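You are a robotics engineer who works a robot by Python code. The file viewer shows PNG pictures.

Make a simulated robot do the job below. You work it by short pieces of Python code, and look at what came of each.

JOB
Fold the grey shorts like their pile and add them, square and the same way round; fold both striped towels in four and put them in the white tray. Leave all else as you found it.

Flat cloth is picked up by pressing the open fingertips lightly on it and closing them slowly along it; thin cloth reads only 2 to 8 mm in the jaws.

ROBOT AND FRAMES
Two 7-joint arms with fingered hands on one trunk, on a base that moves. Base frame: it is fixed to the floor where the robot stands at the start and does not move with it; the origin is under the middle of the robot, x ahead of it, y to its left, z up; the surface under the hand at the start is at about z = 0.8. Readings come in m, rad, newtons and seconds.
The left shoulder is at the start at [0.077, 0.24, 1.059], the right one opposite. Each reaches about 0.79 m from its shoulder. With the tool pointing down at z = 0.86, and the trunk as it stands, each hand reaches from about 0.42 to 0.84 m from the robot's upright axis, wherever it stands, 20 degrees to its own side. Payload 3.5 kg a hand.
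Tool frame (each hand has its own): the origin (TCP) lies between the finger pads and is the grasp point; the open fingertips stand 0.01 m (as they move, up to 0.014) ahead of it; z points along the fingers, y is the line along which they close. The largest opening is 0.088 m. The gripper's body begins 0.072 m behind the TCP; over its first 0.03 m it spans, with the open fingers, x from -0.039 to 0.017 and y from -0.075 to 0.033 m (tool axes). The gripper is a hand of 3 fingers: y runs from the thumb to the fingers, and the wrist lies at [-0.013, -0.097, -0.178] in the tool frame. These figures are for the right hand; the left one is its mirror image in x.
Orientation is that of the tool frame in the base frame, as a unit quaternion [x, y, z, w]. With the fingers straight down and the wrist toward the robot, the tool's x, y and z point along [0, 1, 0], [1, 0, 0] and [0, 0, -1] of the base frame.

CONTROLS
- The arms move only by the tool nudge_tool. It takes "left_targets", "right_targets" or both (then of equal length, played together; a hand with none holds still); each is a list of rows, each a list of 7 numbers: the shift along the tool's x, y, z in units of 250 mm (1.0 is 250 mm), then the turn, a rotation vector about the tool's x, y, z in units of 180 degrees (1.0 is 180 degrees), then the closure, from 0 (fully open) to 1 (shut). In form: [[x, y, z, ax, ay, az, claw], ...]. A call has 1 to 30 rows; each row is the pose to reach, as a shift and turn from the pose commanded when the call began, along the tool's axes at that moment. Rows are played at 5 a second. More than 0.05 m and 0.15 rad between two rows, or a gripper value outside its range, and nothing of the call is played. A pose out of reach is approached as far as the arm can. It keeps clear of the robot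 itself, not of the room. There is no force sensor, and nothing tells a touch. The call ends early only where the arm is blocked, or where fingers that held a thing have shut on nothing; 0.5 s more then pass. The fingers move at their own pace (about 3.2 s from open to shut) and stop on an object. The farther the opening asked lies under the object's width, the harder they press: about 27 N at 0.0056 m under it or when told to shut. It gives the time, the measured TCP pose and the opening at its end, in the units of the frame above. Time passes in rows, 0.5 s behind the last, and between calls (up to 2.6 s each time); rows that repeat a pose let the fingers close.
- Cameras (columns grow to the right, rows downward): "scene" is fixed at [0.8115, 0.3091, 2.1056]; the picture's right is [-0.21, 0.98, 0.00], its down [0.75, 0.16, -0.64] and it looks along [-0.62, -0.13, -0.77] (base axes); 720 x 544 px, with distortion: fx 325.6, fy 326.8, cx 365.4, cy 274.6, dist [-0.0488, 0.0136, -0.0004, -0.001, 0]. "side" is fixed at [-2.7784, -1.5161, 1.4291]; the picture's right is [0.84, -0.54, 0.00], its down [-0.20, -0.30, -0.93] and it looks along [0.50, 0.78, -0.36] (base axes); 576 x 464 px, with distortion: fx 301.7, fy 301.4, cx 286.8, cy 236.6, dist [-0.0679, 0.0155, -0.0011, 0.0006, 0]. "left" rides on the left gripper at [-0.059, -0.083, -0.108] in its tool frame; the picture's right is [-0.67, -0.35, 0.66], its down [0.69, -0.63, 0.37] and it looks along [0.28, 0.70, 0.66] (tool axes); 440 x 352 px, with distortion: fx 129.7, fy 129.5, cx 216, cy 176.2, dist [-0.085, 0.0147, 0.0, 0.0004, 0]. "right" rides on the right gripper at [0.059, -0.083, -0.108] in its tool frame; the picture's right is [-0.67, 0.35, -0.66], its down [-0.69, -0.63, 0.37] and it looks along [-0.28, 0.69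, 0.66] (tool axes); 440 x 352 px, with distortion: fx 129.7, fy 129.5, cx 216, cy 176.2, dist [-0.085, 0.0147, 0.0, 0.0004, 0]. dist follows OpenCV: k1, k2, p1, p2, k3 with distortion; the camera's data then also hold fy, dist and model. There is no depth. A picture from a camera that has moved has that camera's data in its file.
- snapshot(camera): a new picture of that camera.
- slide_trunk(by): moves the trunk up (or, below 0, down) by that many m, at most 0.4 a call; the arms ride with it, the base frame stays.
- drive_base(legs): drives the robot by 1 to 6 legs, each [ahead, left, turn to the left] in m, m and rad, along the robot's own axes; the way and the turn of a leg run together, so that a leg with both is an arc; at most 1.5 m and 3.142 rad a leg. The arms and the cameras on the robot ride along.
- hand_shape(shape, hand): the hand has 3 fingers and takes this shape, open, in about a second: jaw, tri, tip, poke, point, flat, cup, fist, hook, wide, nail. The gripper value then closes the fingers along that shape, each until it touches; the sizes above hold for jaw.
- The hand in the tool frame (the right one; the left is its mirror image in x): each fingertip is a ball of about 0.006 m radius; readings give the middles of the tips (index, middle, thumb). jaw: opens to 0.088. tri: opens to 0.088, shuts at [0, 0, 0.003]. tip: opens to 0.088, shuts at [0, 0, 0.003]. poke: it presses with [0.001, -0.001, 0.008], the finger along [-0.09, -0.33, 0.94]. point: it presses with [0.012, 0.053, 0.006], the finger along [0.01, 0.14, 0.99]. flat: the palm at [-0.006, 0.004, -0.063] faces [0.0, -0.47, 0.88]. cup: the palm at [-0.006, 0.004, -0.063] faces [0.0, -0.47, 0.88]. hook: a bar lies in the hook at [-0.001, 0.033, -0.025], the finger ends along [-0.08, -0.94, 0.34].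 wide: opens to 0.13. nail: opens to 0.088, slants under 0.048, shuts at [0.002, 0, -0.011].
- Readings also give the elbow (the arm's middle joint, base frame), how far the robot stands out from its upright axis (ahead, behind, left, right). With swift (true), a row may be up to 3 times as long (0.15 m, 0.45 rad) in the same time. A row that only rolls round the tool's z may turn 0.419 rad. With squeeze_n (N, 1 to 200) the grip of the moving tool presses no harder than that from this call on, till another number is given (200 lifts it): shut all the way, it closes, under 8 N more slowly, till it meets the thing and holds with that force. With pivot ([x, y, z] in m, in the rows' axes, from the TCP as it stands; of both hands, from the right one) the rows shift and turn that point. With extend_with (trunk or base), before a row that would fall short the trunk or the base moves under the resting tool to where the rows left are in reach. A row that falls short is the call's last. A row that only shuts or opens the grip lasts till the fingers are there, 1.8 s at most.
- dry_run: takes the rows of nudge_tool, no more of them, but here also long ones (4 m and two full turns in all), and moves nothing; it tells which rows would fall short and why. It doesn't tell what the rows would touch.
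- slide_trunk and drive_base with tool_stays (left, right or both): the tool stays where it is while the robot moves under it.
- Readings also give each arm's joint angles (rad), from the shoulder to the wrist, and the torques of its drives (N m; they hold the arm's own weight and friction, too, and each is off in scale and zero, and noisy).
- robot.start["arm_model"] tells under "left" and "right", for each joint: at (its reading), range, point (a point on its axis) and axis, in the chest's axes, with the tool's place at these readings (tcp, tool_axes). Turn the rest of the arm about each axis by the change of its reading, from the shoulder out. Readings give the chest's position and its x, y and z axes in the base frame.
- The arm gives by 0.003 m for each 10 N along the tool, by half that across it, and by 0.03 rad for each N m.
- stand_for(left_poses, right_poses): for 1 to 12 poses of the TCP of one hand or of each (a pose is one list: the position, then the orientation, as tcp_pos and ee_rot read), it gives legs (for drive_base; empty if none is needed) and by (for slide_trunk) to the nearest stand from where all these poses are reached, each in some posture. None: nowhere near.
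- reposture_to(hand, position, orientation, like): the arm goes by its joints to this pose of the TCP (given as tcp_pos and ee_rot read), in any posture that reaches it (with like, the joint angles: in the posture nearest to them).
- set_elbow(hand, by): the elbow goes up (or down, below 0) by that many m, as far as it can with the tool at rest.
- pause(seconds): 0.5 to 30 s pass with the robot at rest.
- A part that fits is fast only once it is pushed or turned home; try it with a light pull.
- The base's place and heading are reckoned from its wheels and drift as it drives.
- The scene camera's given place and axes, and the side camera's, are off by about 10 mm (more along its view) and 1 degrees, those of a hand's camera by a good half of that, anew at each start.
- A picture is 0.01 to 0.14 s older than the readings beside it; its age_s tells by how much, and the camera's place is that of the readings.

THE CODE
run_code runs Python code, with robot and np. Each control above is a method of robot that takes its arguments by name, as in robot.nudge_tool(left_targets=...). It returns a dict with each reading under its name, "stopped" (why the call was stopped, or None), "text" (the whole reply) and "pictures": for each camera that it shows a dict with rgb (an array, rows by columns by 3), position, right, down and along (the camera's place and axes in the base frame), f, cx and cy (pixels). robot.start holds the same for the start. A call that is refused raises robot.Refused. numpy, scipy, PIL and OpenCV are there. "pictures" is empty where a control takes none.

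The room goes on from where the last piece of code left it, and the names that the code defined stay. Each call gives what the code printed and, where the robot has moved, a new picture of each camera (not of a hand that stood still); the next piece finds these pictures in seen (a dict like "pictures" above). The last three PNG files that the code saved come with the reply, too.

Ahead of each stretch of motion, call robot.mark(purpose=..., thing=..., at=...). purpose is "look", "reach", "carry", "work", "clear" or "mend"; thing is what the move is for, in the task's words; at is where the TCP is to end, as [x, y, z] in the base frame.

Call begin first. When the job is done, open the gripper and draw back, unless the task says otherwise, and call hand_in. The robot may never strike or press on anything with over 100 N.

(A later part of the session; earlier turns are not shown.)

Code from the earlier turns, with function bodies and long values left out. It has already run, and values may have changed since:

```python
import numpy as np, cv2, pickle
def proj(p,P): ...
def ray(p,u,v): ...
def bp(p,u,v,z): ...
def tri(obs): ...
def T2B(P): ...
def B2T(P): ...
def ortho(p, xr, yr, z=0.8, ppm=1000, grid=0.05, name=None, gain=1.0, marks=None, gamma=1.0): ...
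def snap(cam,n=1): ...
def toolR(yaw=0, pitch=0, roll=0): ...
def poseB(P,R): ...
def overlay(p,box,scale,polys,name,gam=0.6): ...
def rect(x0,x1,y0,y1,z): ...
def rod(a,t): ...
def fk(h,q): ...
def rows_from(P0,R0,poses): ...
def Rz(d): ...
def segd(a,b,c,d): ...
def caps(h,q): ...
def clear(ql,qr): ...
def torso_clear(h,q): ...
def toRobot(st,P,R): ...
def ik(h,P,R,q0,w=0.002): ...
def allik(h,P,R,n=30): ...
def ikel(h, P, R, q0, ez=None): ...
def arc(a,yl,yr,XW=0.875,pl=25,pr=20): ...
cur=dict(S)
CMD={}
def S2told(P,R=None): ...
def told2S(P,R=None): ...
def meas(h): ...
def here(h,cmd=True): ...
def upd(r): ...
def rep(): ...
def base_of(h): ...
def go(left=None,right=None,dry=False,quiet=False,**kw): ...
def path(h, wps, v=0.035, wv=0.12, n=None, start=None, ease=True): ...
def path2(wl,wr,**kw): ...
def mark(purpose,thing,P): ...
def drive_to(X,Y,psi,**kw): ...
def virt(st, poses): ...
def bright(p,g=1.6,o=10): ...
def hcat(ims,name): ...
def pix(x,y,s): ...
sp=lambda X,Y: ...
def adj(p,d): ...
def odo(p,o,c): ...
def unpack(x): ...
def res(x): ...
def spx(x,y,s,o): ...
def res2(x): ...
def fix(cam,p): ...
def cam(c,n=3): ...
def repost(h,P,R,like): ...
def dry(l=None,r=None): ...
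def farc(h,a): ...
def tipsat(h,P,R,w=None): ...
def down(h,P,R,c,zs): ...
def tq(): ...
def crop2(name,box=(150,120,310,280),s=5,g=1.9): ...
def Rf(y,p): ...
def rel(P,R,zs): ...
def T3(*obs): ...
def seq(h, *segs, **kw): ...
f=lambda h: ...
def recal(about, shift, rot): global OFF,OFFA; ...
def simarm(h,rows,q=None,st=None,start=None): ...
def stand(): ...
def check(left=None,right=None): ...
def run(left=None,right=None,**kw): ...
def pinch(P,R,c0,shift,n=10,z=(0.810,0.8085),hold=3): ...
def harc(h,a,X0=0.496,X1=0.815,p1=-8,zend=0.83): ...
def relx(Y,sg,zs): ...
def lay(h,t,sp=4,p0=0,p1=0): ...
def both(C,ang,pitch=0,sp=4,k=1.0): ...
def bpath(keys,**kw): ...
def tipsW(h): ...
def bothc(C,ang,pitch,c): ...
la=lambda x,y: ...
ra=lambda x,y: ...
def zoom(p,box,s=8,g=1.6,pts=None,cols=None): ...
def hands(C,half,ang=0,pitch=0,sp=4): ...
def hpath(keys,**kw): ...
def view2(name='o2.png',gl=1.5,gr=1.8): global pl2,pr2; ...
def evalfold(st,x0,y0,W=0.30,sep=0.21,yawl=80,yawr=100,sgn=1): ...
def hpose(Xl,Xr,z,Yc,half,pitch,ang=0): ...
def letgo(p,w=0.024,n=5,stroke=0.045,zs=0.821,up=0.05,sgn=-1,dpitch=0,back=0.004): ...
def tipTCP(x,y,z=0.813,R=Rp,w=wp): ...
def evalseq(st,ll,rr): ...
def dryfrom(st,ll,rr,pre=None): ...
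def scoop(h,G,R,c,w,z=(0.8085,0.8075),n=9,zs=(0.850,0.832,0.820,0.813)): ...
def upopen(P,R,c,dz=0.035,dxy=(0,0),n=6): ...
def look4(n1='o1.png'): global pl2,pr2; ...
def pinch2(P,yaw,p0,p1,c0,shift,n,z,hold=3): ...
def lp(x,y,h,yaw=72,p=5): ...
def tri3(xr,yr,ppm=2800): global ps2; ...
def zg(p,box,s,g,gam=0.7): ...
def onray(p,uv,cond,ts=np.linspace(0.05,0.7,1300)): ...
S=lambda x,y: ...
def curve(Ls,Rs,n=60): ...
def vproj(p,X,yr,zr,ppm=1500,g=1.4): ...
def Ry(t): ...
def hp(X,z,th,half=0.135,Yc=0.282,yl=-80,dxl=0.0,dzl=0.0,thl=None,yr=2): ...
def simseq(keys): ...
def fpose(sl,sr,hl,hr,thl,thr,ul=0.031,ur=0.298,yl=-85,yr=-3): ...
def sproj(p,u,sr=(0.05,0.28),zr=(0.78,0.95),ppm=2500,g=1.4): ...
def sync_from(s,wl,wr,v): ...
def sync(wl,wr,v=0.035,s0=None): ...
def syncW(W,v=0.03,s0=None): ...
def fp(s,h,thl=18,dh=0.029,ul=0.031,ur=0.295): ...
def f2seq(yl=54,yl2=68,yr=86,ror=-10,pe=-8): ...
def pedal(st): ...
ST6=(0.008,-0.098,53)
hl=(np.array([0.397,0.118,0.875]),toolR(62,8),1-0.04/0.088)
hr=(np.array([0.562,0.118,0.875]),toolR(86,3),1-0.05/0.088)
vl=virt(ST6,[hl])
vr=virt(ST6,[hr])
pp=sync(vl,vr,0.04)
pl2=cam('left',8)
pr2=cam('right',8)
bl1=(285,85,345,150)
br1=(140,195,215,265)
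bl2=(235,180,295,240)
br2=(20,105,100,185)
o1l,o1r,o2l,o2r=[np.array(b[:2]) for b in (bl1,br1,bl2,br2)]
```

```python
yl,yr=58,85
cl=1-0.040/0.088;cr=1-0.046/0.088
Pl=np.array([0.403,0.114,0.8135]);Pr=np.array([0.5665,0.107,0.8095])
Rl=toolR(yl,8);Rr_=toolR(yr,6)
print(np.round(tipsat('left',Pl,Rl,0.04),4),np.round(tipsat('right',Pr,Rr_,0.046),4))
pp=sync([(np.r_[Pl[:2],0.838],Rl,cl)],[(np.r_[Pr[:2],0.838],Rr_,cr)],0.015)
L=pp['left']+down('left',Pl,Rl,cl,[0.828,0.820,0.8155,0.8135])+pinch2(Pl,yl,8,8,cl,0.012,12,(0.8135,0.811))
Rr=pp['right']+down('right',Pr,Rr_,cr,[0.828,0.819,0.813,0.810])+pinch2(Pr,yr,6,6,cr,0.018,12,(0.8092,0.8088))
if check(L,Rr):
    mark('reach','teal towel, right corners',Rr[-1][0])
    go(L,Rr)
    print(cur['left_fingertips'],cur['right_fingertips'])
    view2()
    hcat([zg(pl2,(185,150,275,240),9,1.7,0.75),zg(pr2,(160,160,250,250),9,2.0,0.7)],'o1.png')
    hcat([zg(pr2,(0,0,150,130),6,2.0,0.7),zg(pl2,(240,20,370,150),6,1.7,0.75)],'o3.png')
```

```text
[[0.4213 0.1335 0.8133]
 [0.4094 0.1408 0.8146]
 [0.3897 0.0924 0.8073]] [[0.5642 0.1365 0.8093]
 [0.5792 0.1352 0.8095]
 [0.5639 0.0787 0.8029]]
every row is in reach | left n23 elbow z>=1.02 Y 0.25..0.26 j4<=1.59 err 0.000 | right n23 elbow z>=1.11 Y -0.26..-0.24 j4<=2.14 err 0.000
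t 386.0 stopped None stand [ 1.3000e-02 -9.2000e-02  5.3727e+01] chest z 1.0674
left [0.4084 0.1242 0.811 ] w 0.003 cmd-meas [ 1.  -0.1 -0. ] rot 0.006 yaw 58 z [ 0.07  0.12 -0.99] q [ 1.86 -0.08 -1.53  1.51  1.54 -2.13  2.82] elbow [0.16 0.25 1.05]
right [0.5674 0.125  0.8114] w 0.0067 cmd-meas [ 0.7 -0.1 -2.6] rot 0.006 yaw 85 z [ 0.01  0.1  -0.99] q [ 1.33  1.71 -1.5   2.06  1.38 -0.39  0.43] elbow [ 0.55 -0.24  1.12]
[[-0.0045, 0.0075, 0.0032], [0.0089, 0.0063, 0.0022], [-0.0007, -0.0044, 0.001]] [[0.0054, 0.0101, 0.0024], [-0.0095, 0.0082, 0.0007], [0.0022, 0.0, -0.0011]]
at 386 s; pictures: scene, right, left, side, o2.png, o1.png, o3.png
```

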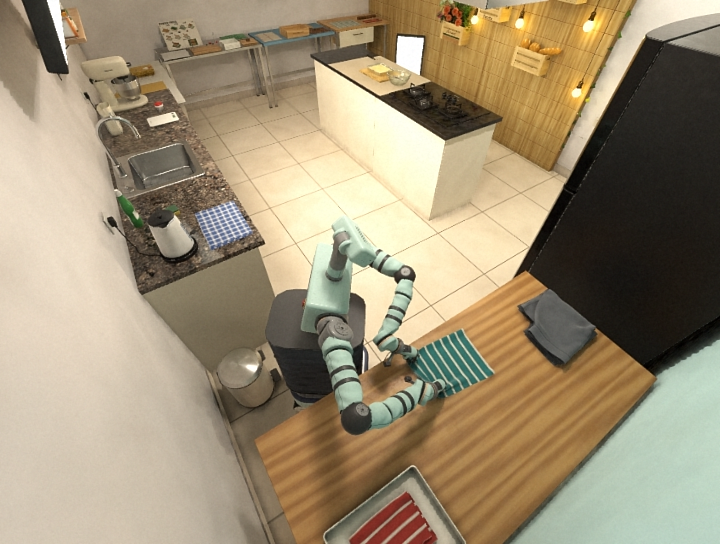

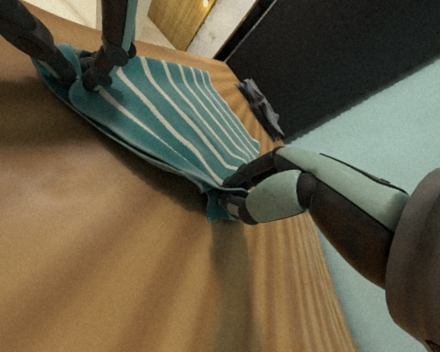

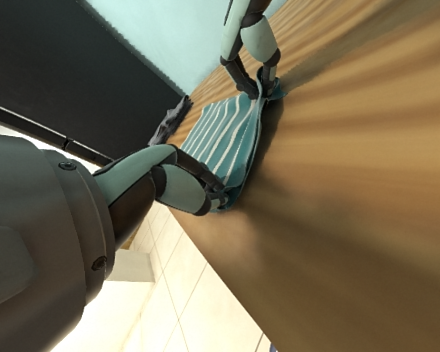

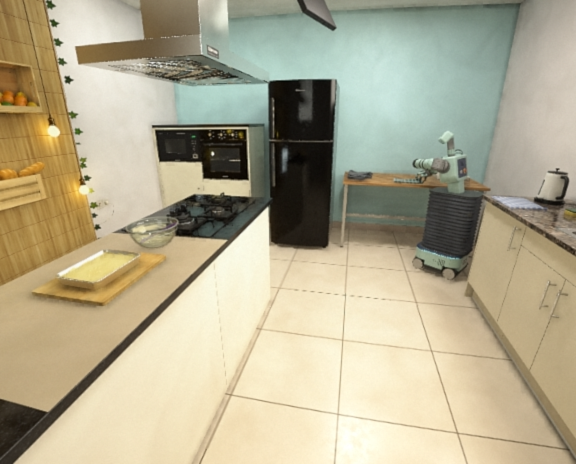

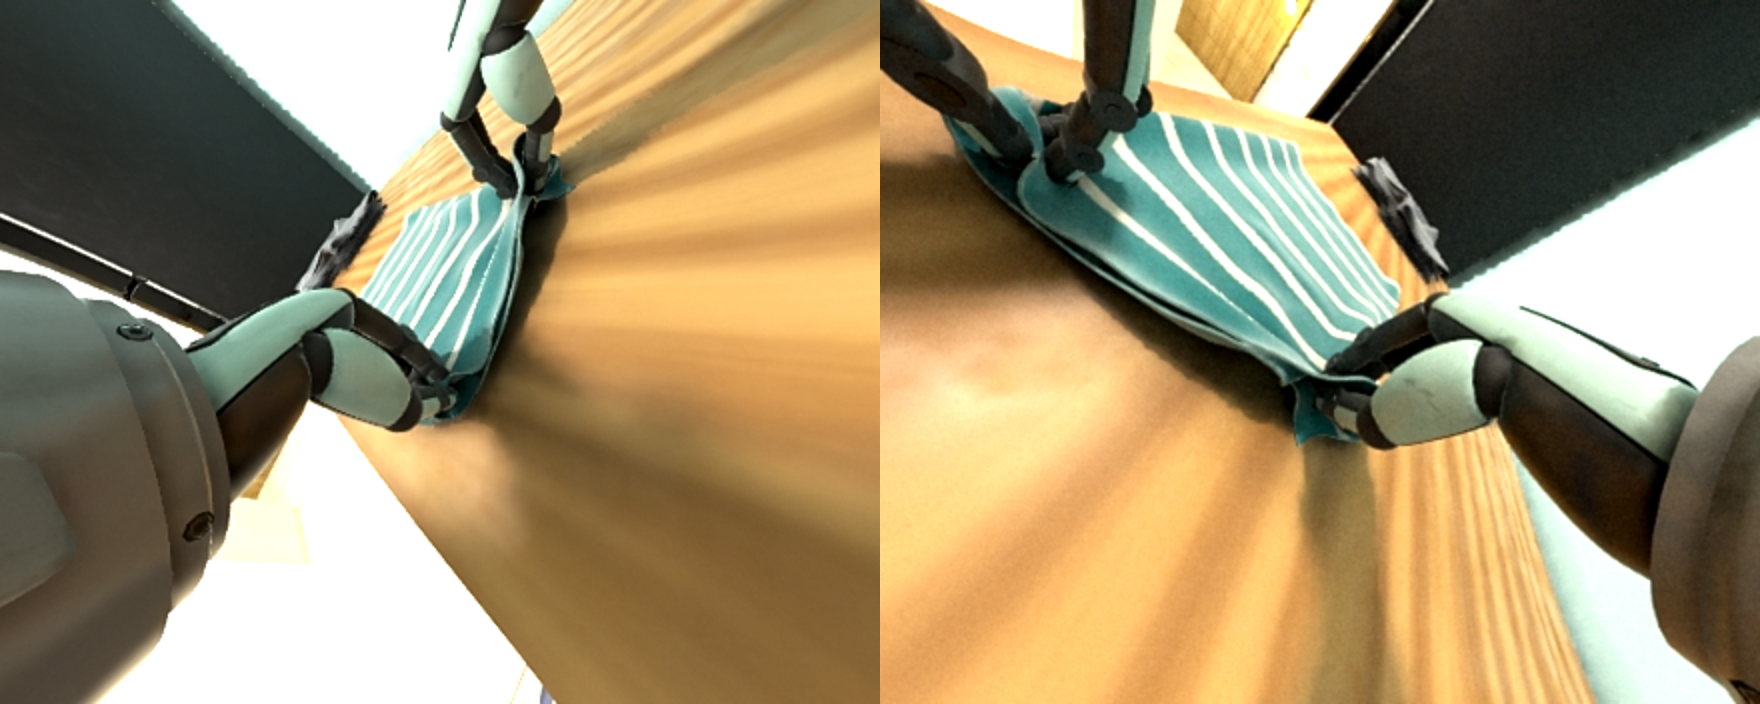

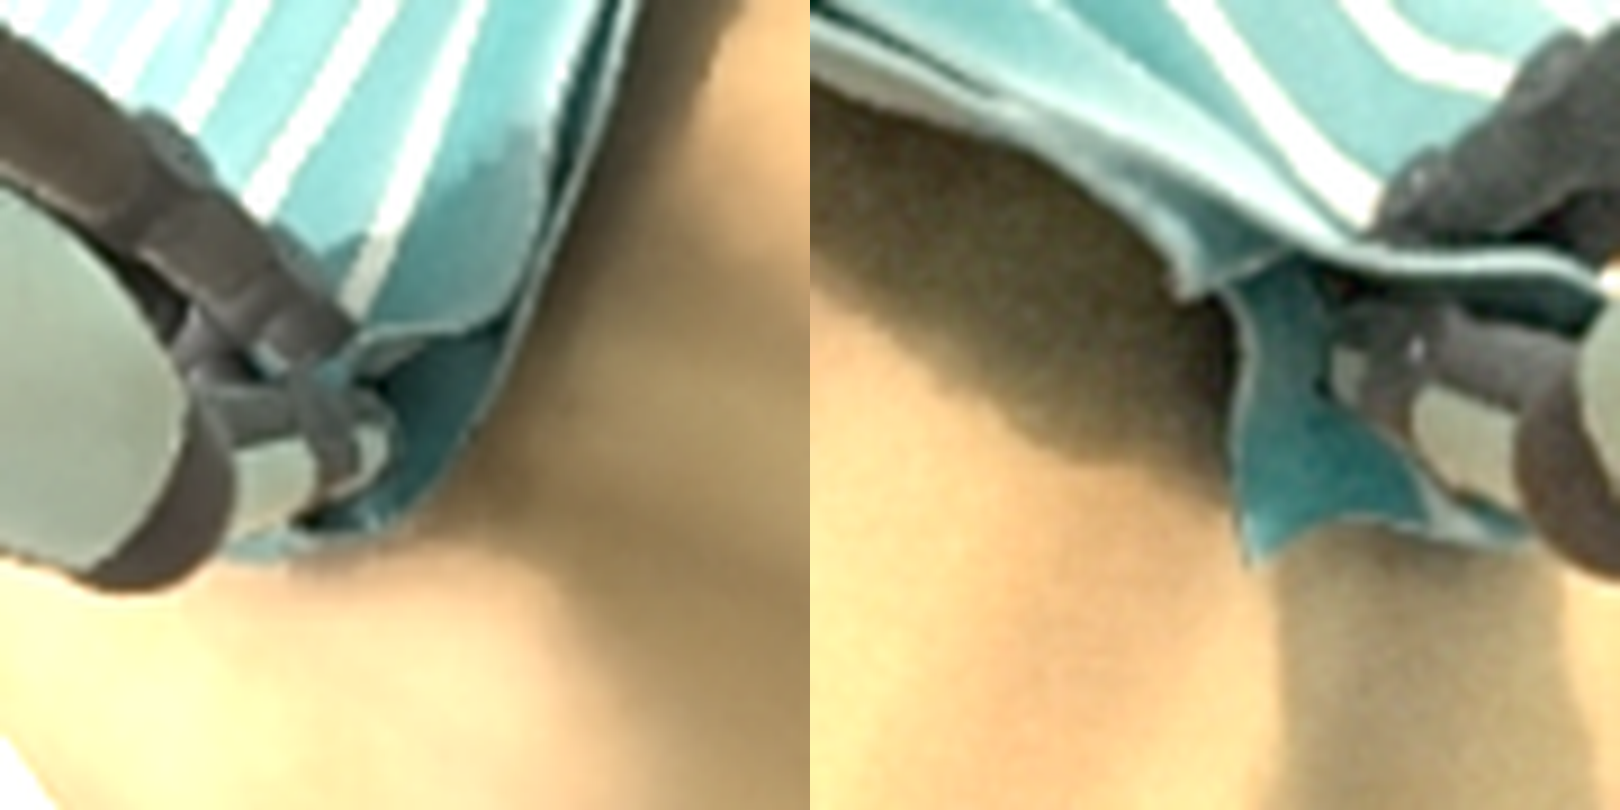

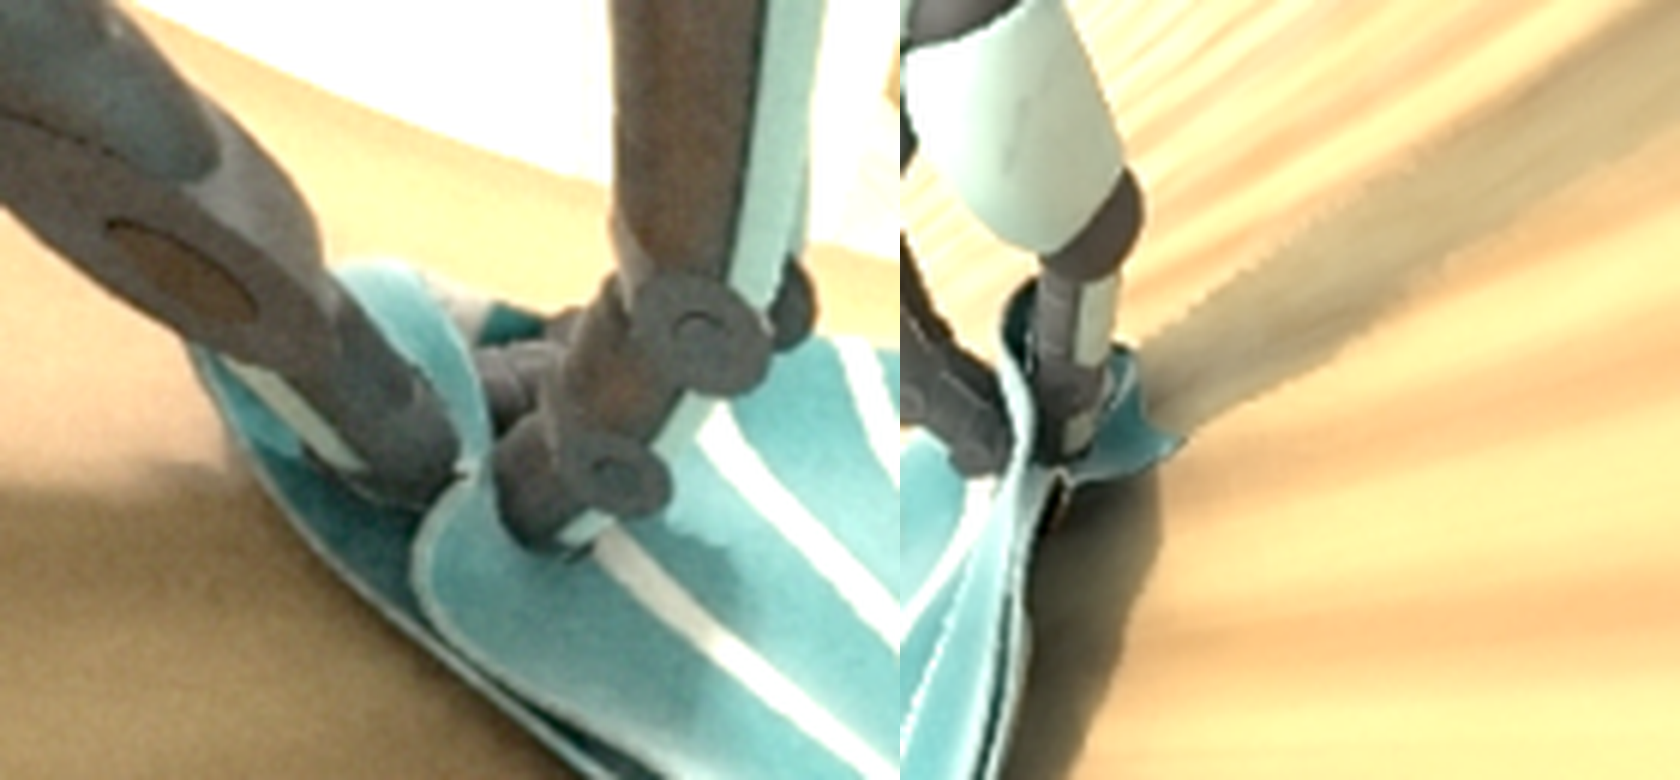

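```python
d2=np.array([np.sin(np.deg2rad(5.5)),np.cos(np.deg2rad(5.5)),0])
PL0=np.array([0.409,0.124,0.805]);PR0=np.array([0.568,0.125,0.805])
def f2(tl,tr,hl,hr,pl=6,pr=5,yl=60,yr=85,ror=0,dxl=0,dxr=0):
    return (PL0+d2*tl+[dxl,0,hl],toolR(yl,pl),1),(PR0+d2*tr+[dxr,0,hr],toolR(yr,pr,ror),1)
W=[f2(0.006,0.004,0.025,0.025,8,6,58),f2(0.052,0.042,0.07,0.066,6,4,59)]
pp=syncW(W,0.014)
if check(**pp):
    mark('work','teal towel (second fold)',[0.59,0.378,0.825])
    go(**pp)
    view2();ps2=cam('scene',4)
    hcat([zg(pl2,(200,50,350,250),5,1.7,0.7),zg(pr2,(60,70,260,270),5,2.0,0.65)],'o1.png')
```

```text
every row is in reach | left n8 elbow z>=1.05 Y 0.25..0.29 j4<=1.58 err 0.000 | right n8 elbow z>=1.12 Y -0.24..-0.22 j4<=2.08 err 0.000
t 388.2 stopped None stand [ 1.4000e-02 -9.2000e-02  5.3727e+01] chest z 1.0674
left [0.4132 0.1762 0.8746] w 0.0026 cmd-meas [ 0.7 -0.4  0.4] rot 0.005 yaw 59 z [ 0.05  0.09 -0.99] q [ 1.97  0.1  -1.45  1.57  1.66 -2.07  2.68] elbow [0.15 0.29 1.1 ]
right [0.5712 0.1676 0.8713] w 0.0043 cmd-meas [ 0.8 -0.8 -0.3] rot 0.002 yaw 85 z [ 0.01  0.07 -1.  ] q [ 1.5   1.65 -1.43  2.    1.67 -0.65  0.4 ] elbow [ 0.55 -0.22  1.13]
at 388 s; pictures: scene, right, left, side, o2.png, o1.png
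```

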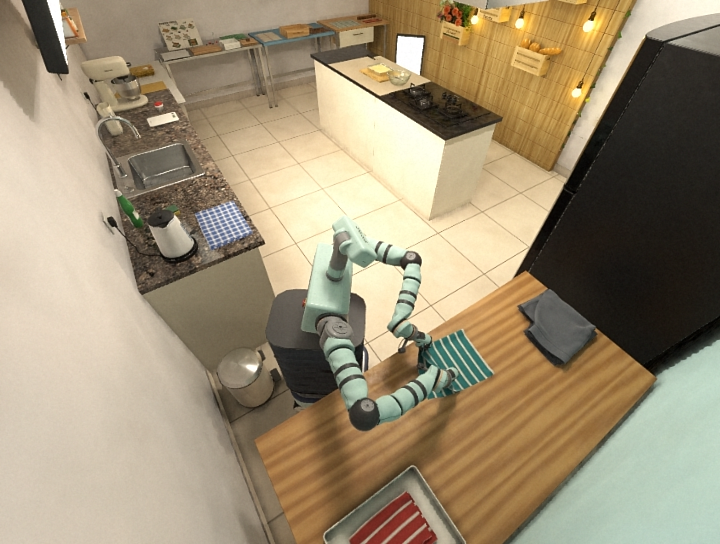

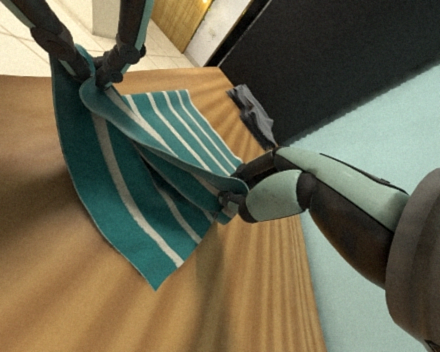

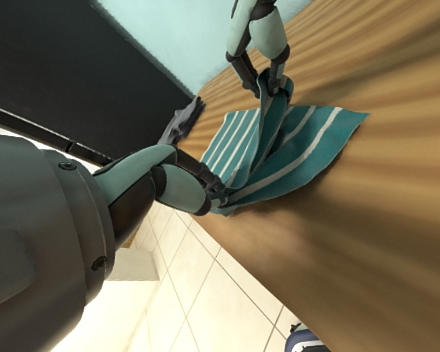

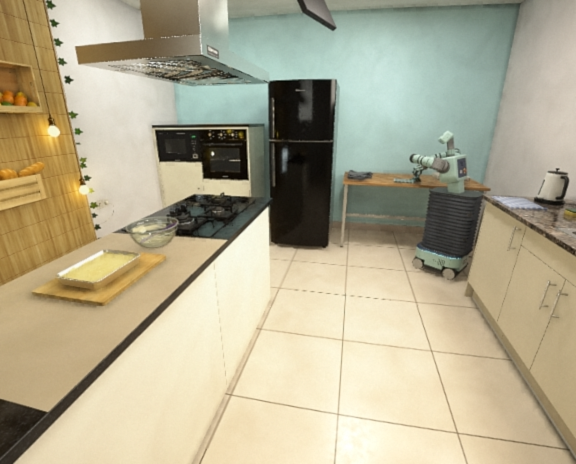

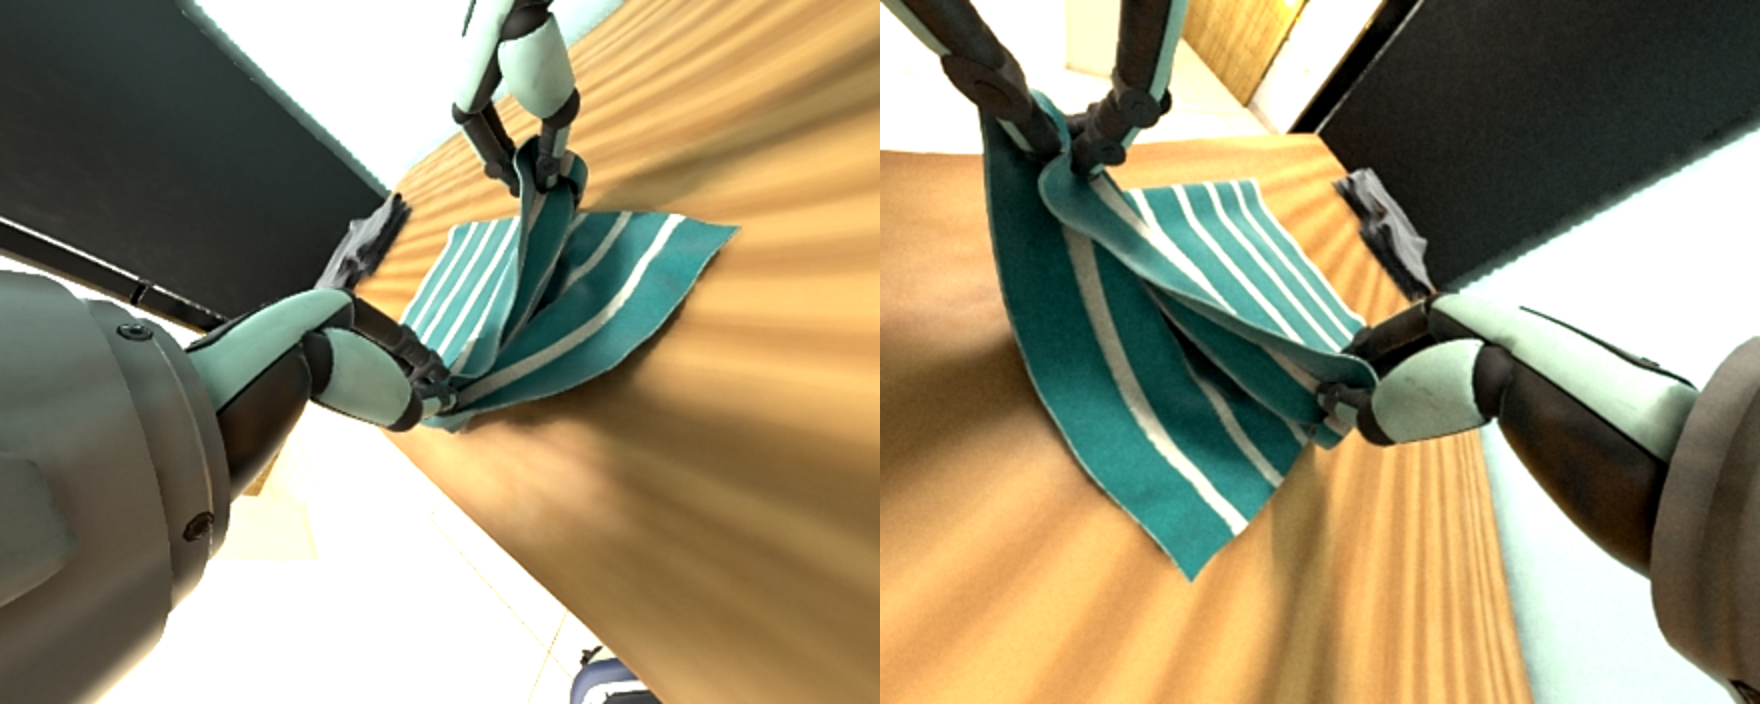

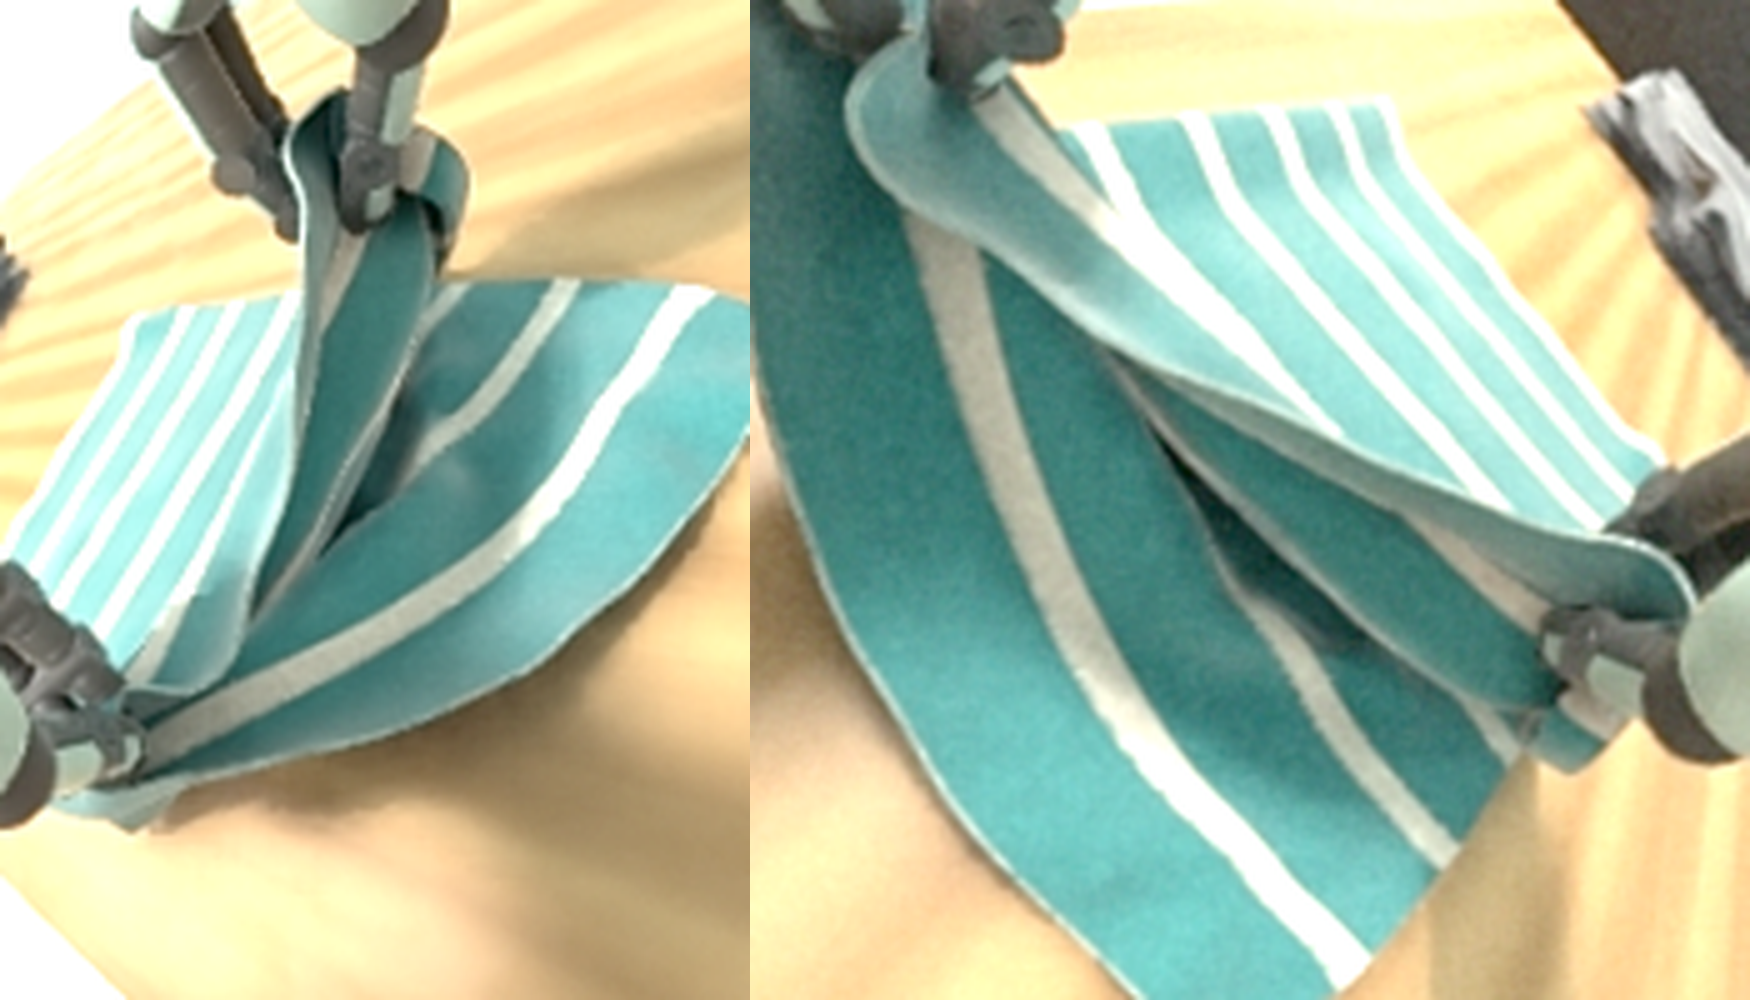

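```python
pl2=cam('left',6);pr2=cam('right',6)
print(T3((pl2,pix(740,227,2)),(pr2,pix(1192-880,581,2))),T3((pl2,pix(678,214,2)),(pr2,pix(1242-880,530,2))),T3((pl2,pix(627,212,2)),(pr2,pix(1280-880,482,2))))
hcat([ortho(bright(p,g),(0.38,0.66),(0.05,0.26),z=0.803,ppm=2700,grid=0.01) for p,g in((pl2,1.5),(pr2,1.7),(ps2,1.3))],'o1.png')
```

```text
(array([0.5707, 0.0814, 0.8054]), [array([ 0.6, -0.2]), array([ 0.1, -0.6])]) (array([0.5826, 0.1103, 0.8122]), [array([ 1. , -0.3]), array([ 0.2, -1.1])]) (array([0.5993, 0.1456, 0.8072]), [array([ 0.4, -0.1]), array([ 0.1, -0.4])])
at 388 s; pictures: o1.png
```

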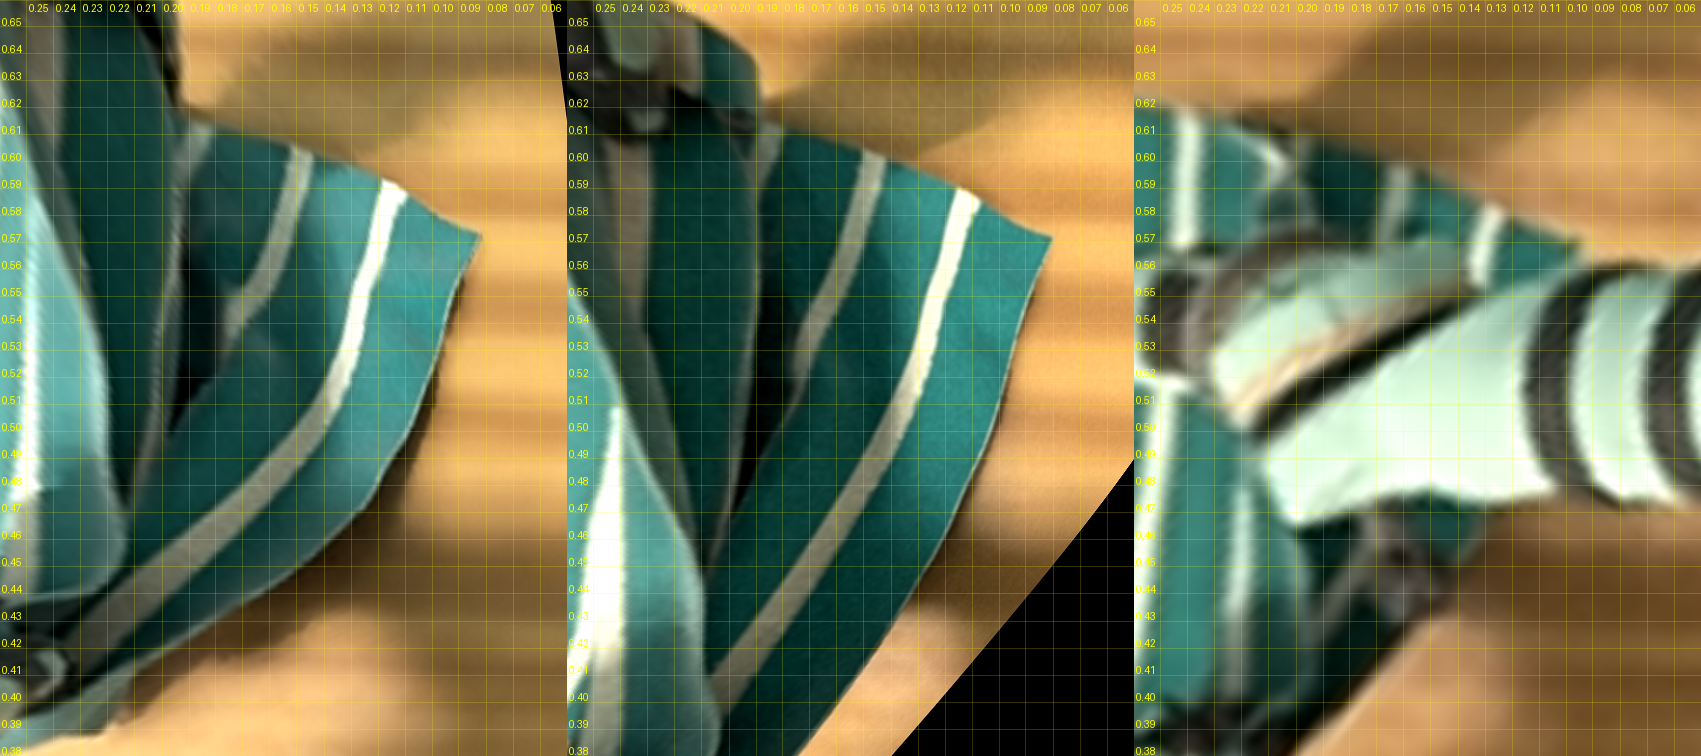

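```python
W=[f2(0.012,0.008,0.035,0.038,7,5,58),f2(-0.003,-0.004,0.011,0.014,8,6,58,dxr=0.005)]
pp=syncW(W,0.014)
lg=letgo(W[-1][1],w=0.034,n=5,stroke=0.028,zs=0.8225,up=0.025,sgn=-1,dpitch=-2)
if check(pp['left']+[pp['left'][-1]]*len(lg),pp['right']+lg):
    mark('mend','teal towel, far right corner',lg[-1][0])
    go(pp['left']+[pp['left'][-1]]*len(lg),pp['right']+lg)
    view2();ps2=cam('scene',4)
    hcat([ortho(bright(p,g),(0.42,0.66),(0.05,0.26),z=0.805,ppm=2700,grid=0.01) for p,g in((pl2,1.5),(pr2,1.7),(ps2,1.3))],'o1.png')
```

```text
every row is in reach | left n19 elbow z>=1.06 Y 0.25..0.29 j4<=1.58 err 0.000 | right n19 elbow z>=1.12 Y -0.29..-0.22 j4<=2.18 err 0.000
t 392.5 stopped None stand [ 1.5000e-02 -9.2000e-02  5.3727e+01] chest z 1.0662
left [0.4081 0.1218 0.816 ] w 0.0026 cmd-meas [ 0.6 -0.8  0. ] rot 0.002 yaw 58 z [ 0.07  0.12 -0.99] q [ 1.9  -0.07 -1.54  1.52  1.58 -2.1   2.83] elbow [0.17 0.25 1.06]
right [0.5677 0.072  0.8479] w 0.0304 cmd-meas [ 0.6  0.2 -0.4] rot 0.005 yaw 85 z [ 0.01  0.07 -1.  ] q [ 1.33  1.93 -1.46  2.18  1.73 -0.43  0.13] elbow [ 0.52 -0.29  1.15]
at 393 s; pictures: scene, right, left, side, o2.png, o1.png
```

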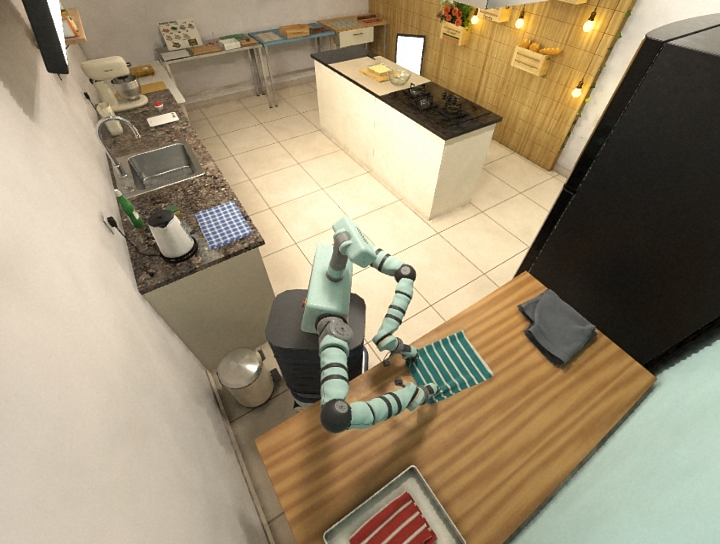

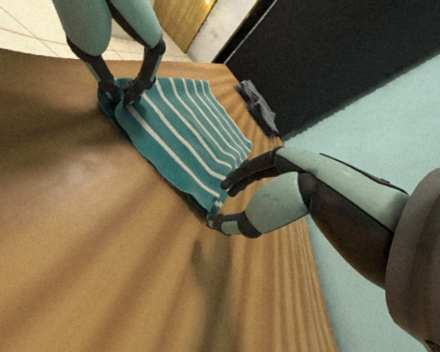

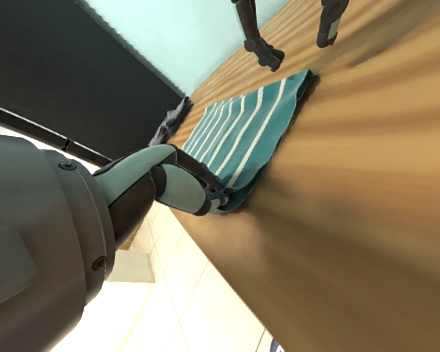

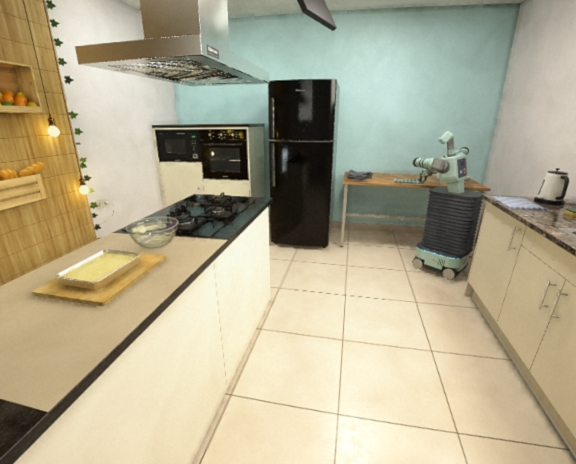

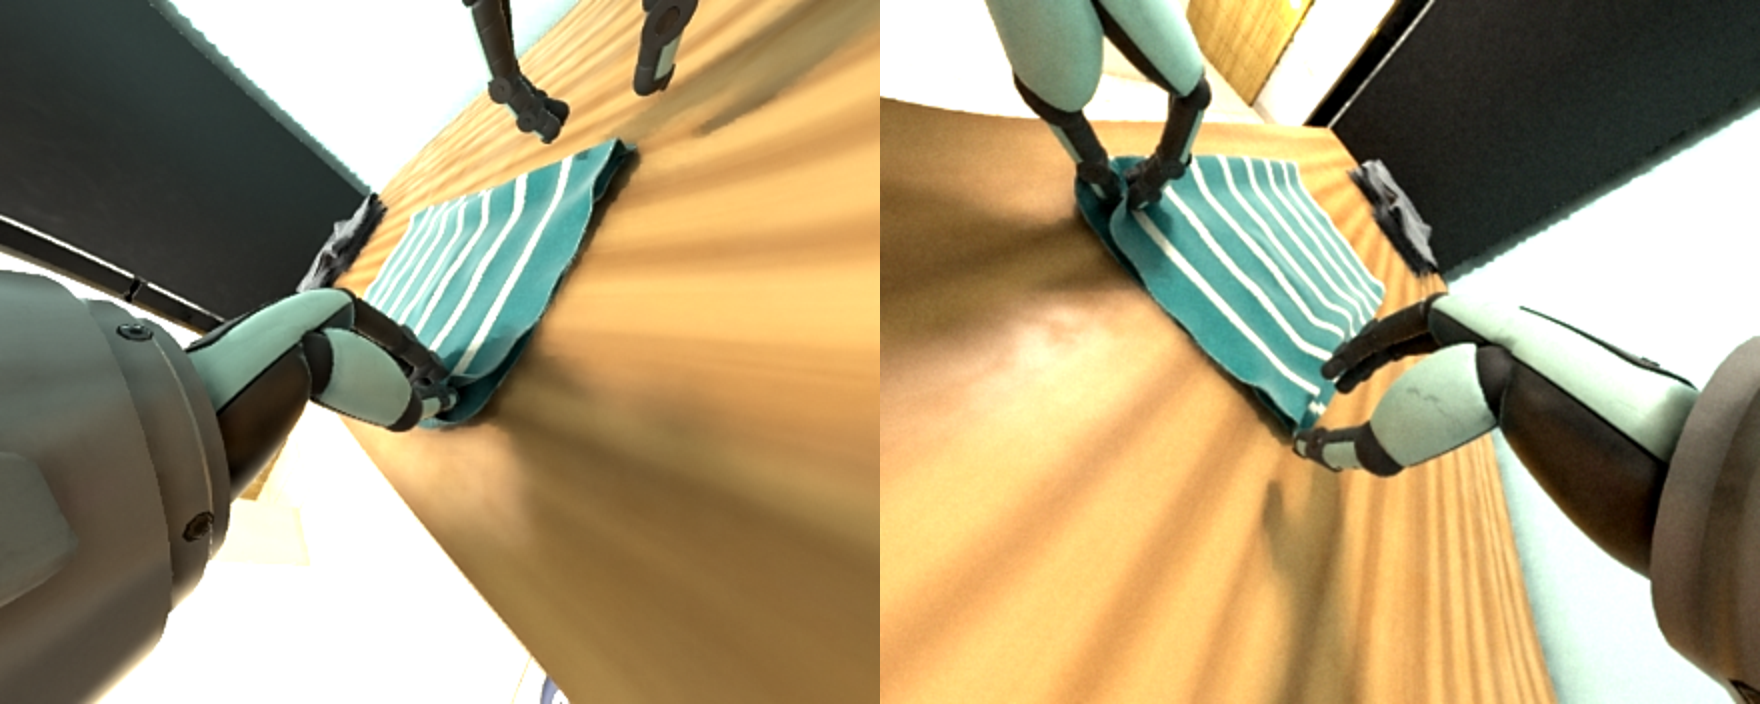

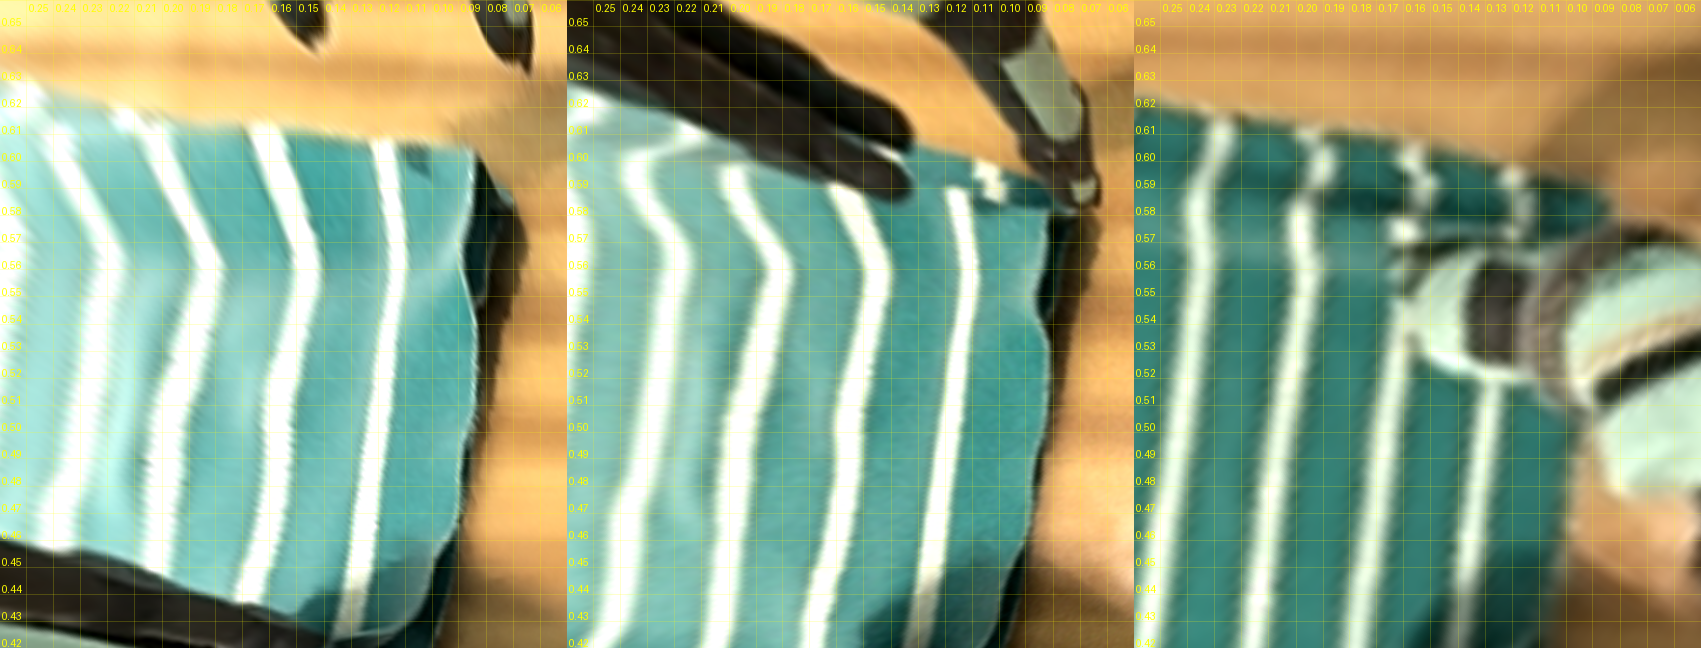

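```python
pl2=cam('left',8);pr2=cam('right',8)
bl1=(270,55,330,125);br1=(165,170,235,235)
hcat([zg(pl2,bl1,13,1.7,0.65),zg(pr2,br1,13,2.0,0.6)],'o1.png')
```

```text
at 393 s; pictures: o1.png
```

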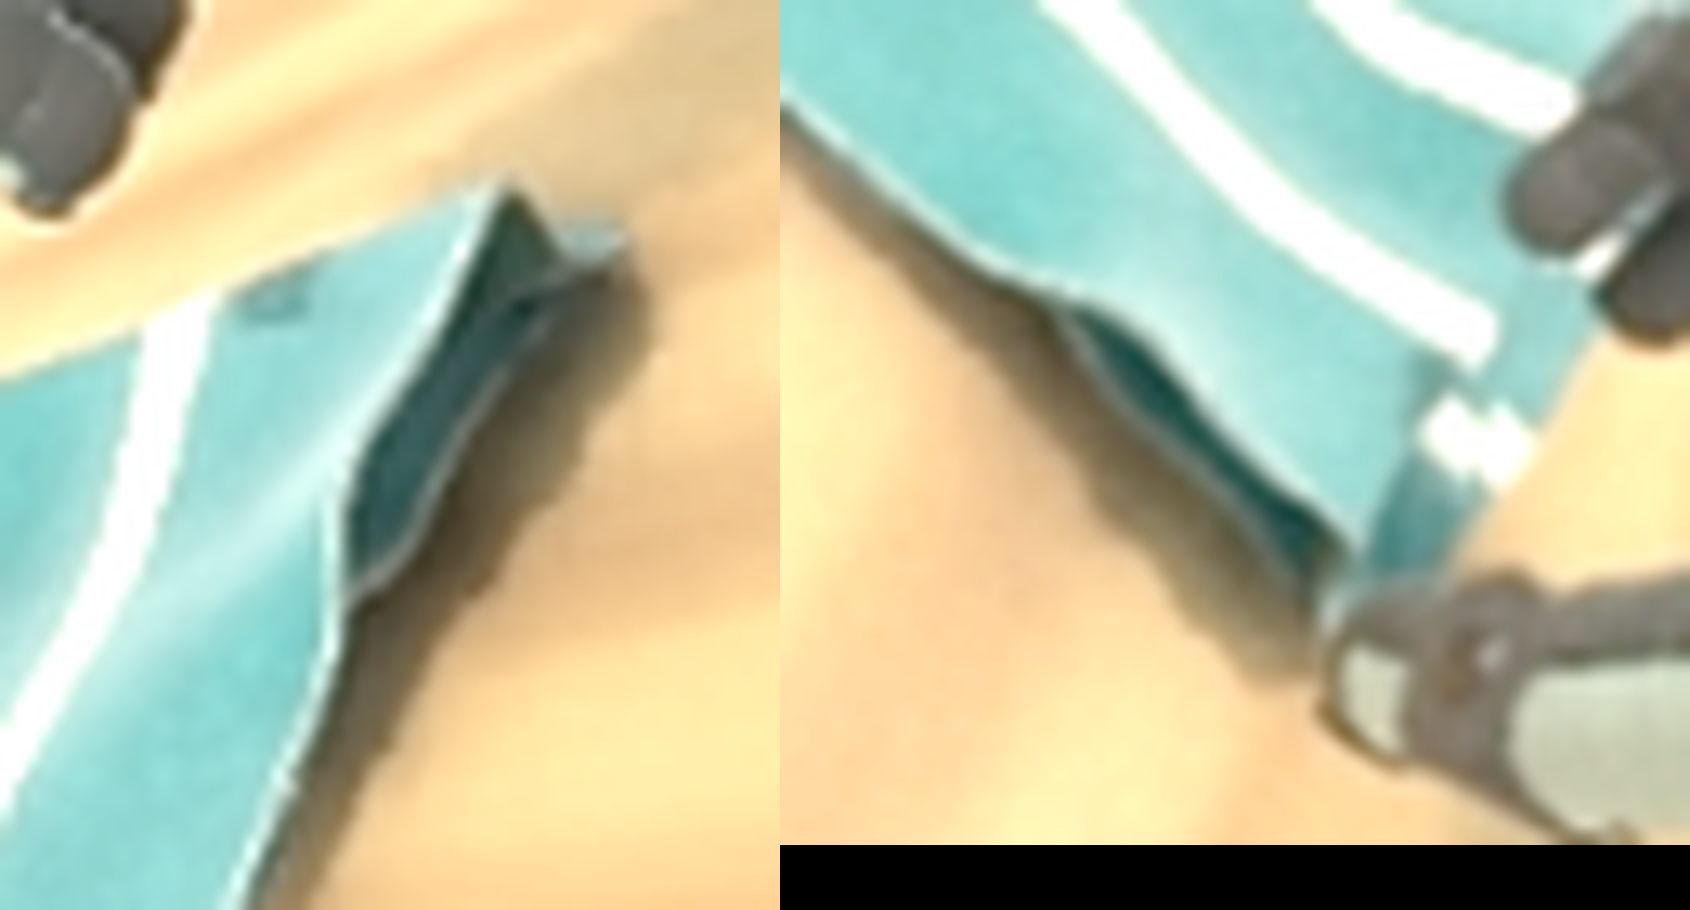

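```python
o1l,o1r=np.array(bl1[:2]),np.array(br1[:2])
for nm,a,b in [('meet',(347,610),(1055,312)),('low mid',(470,400),(1215,492)),('low end',(545,297),(1300,585)),('top ridge',(510,185),(1345,545)),('top hem',(345,480),(1125,318)),('corner',(630,238),(1345,605))]:
    print(nm,T3((pl2,spx(*a,13,o1l)),(pr2,spx(b[0]-780,b[1],13,o1r))))
print(B2T(pl2['position']),B2T(pr2['position']))
hcat([ortho(bright(p,g),(0.50,0.62),(0.05,0.14),z=z,ppm=4800,grid=0.01,gamma=0.7) for p,g,z in((pl2,1.5,0.803),(pr2,1.7,0.803),(pl2,1.5,0.812),(pr2,1.7,0.812))],'o1.png')
```

```text
meet (array([0.5393, 0.0803, 0.809 ]), [array([0.7, 0.1]), array([ 0.4, -0.5])])
low mid (array([0.562 , 0.0751, 0.8095]), [array([1. , 0.1]), array([ 0.5, -0.7])])
low end (array([0.5749, 0.0724, 0.8086]), [array([0.6, 0. ]), array([ 0.3, -0.4])])
top ridge (array([0.57  , 0.0703, 0.8221]), [array([0.8, 0. ]), array([ 0.4, -0.5])])
top hem (array([0.5421, 0.0775, 0.8193]), [array([0.8, 0.1]), array([ 0.4, -0.6])])
corner (array([0.5781, 0.0688, 0.8106]), [array([-2.2, -0.3]), array([-1.2,  1.5])])
[0.40300795 0.01010973 0.91200146] [ 0.49753061 -0.00884338  0.93935306]
at 393 s; pictures: o1.png
```

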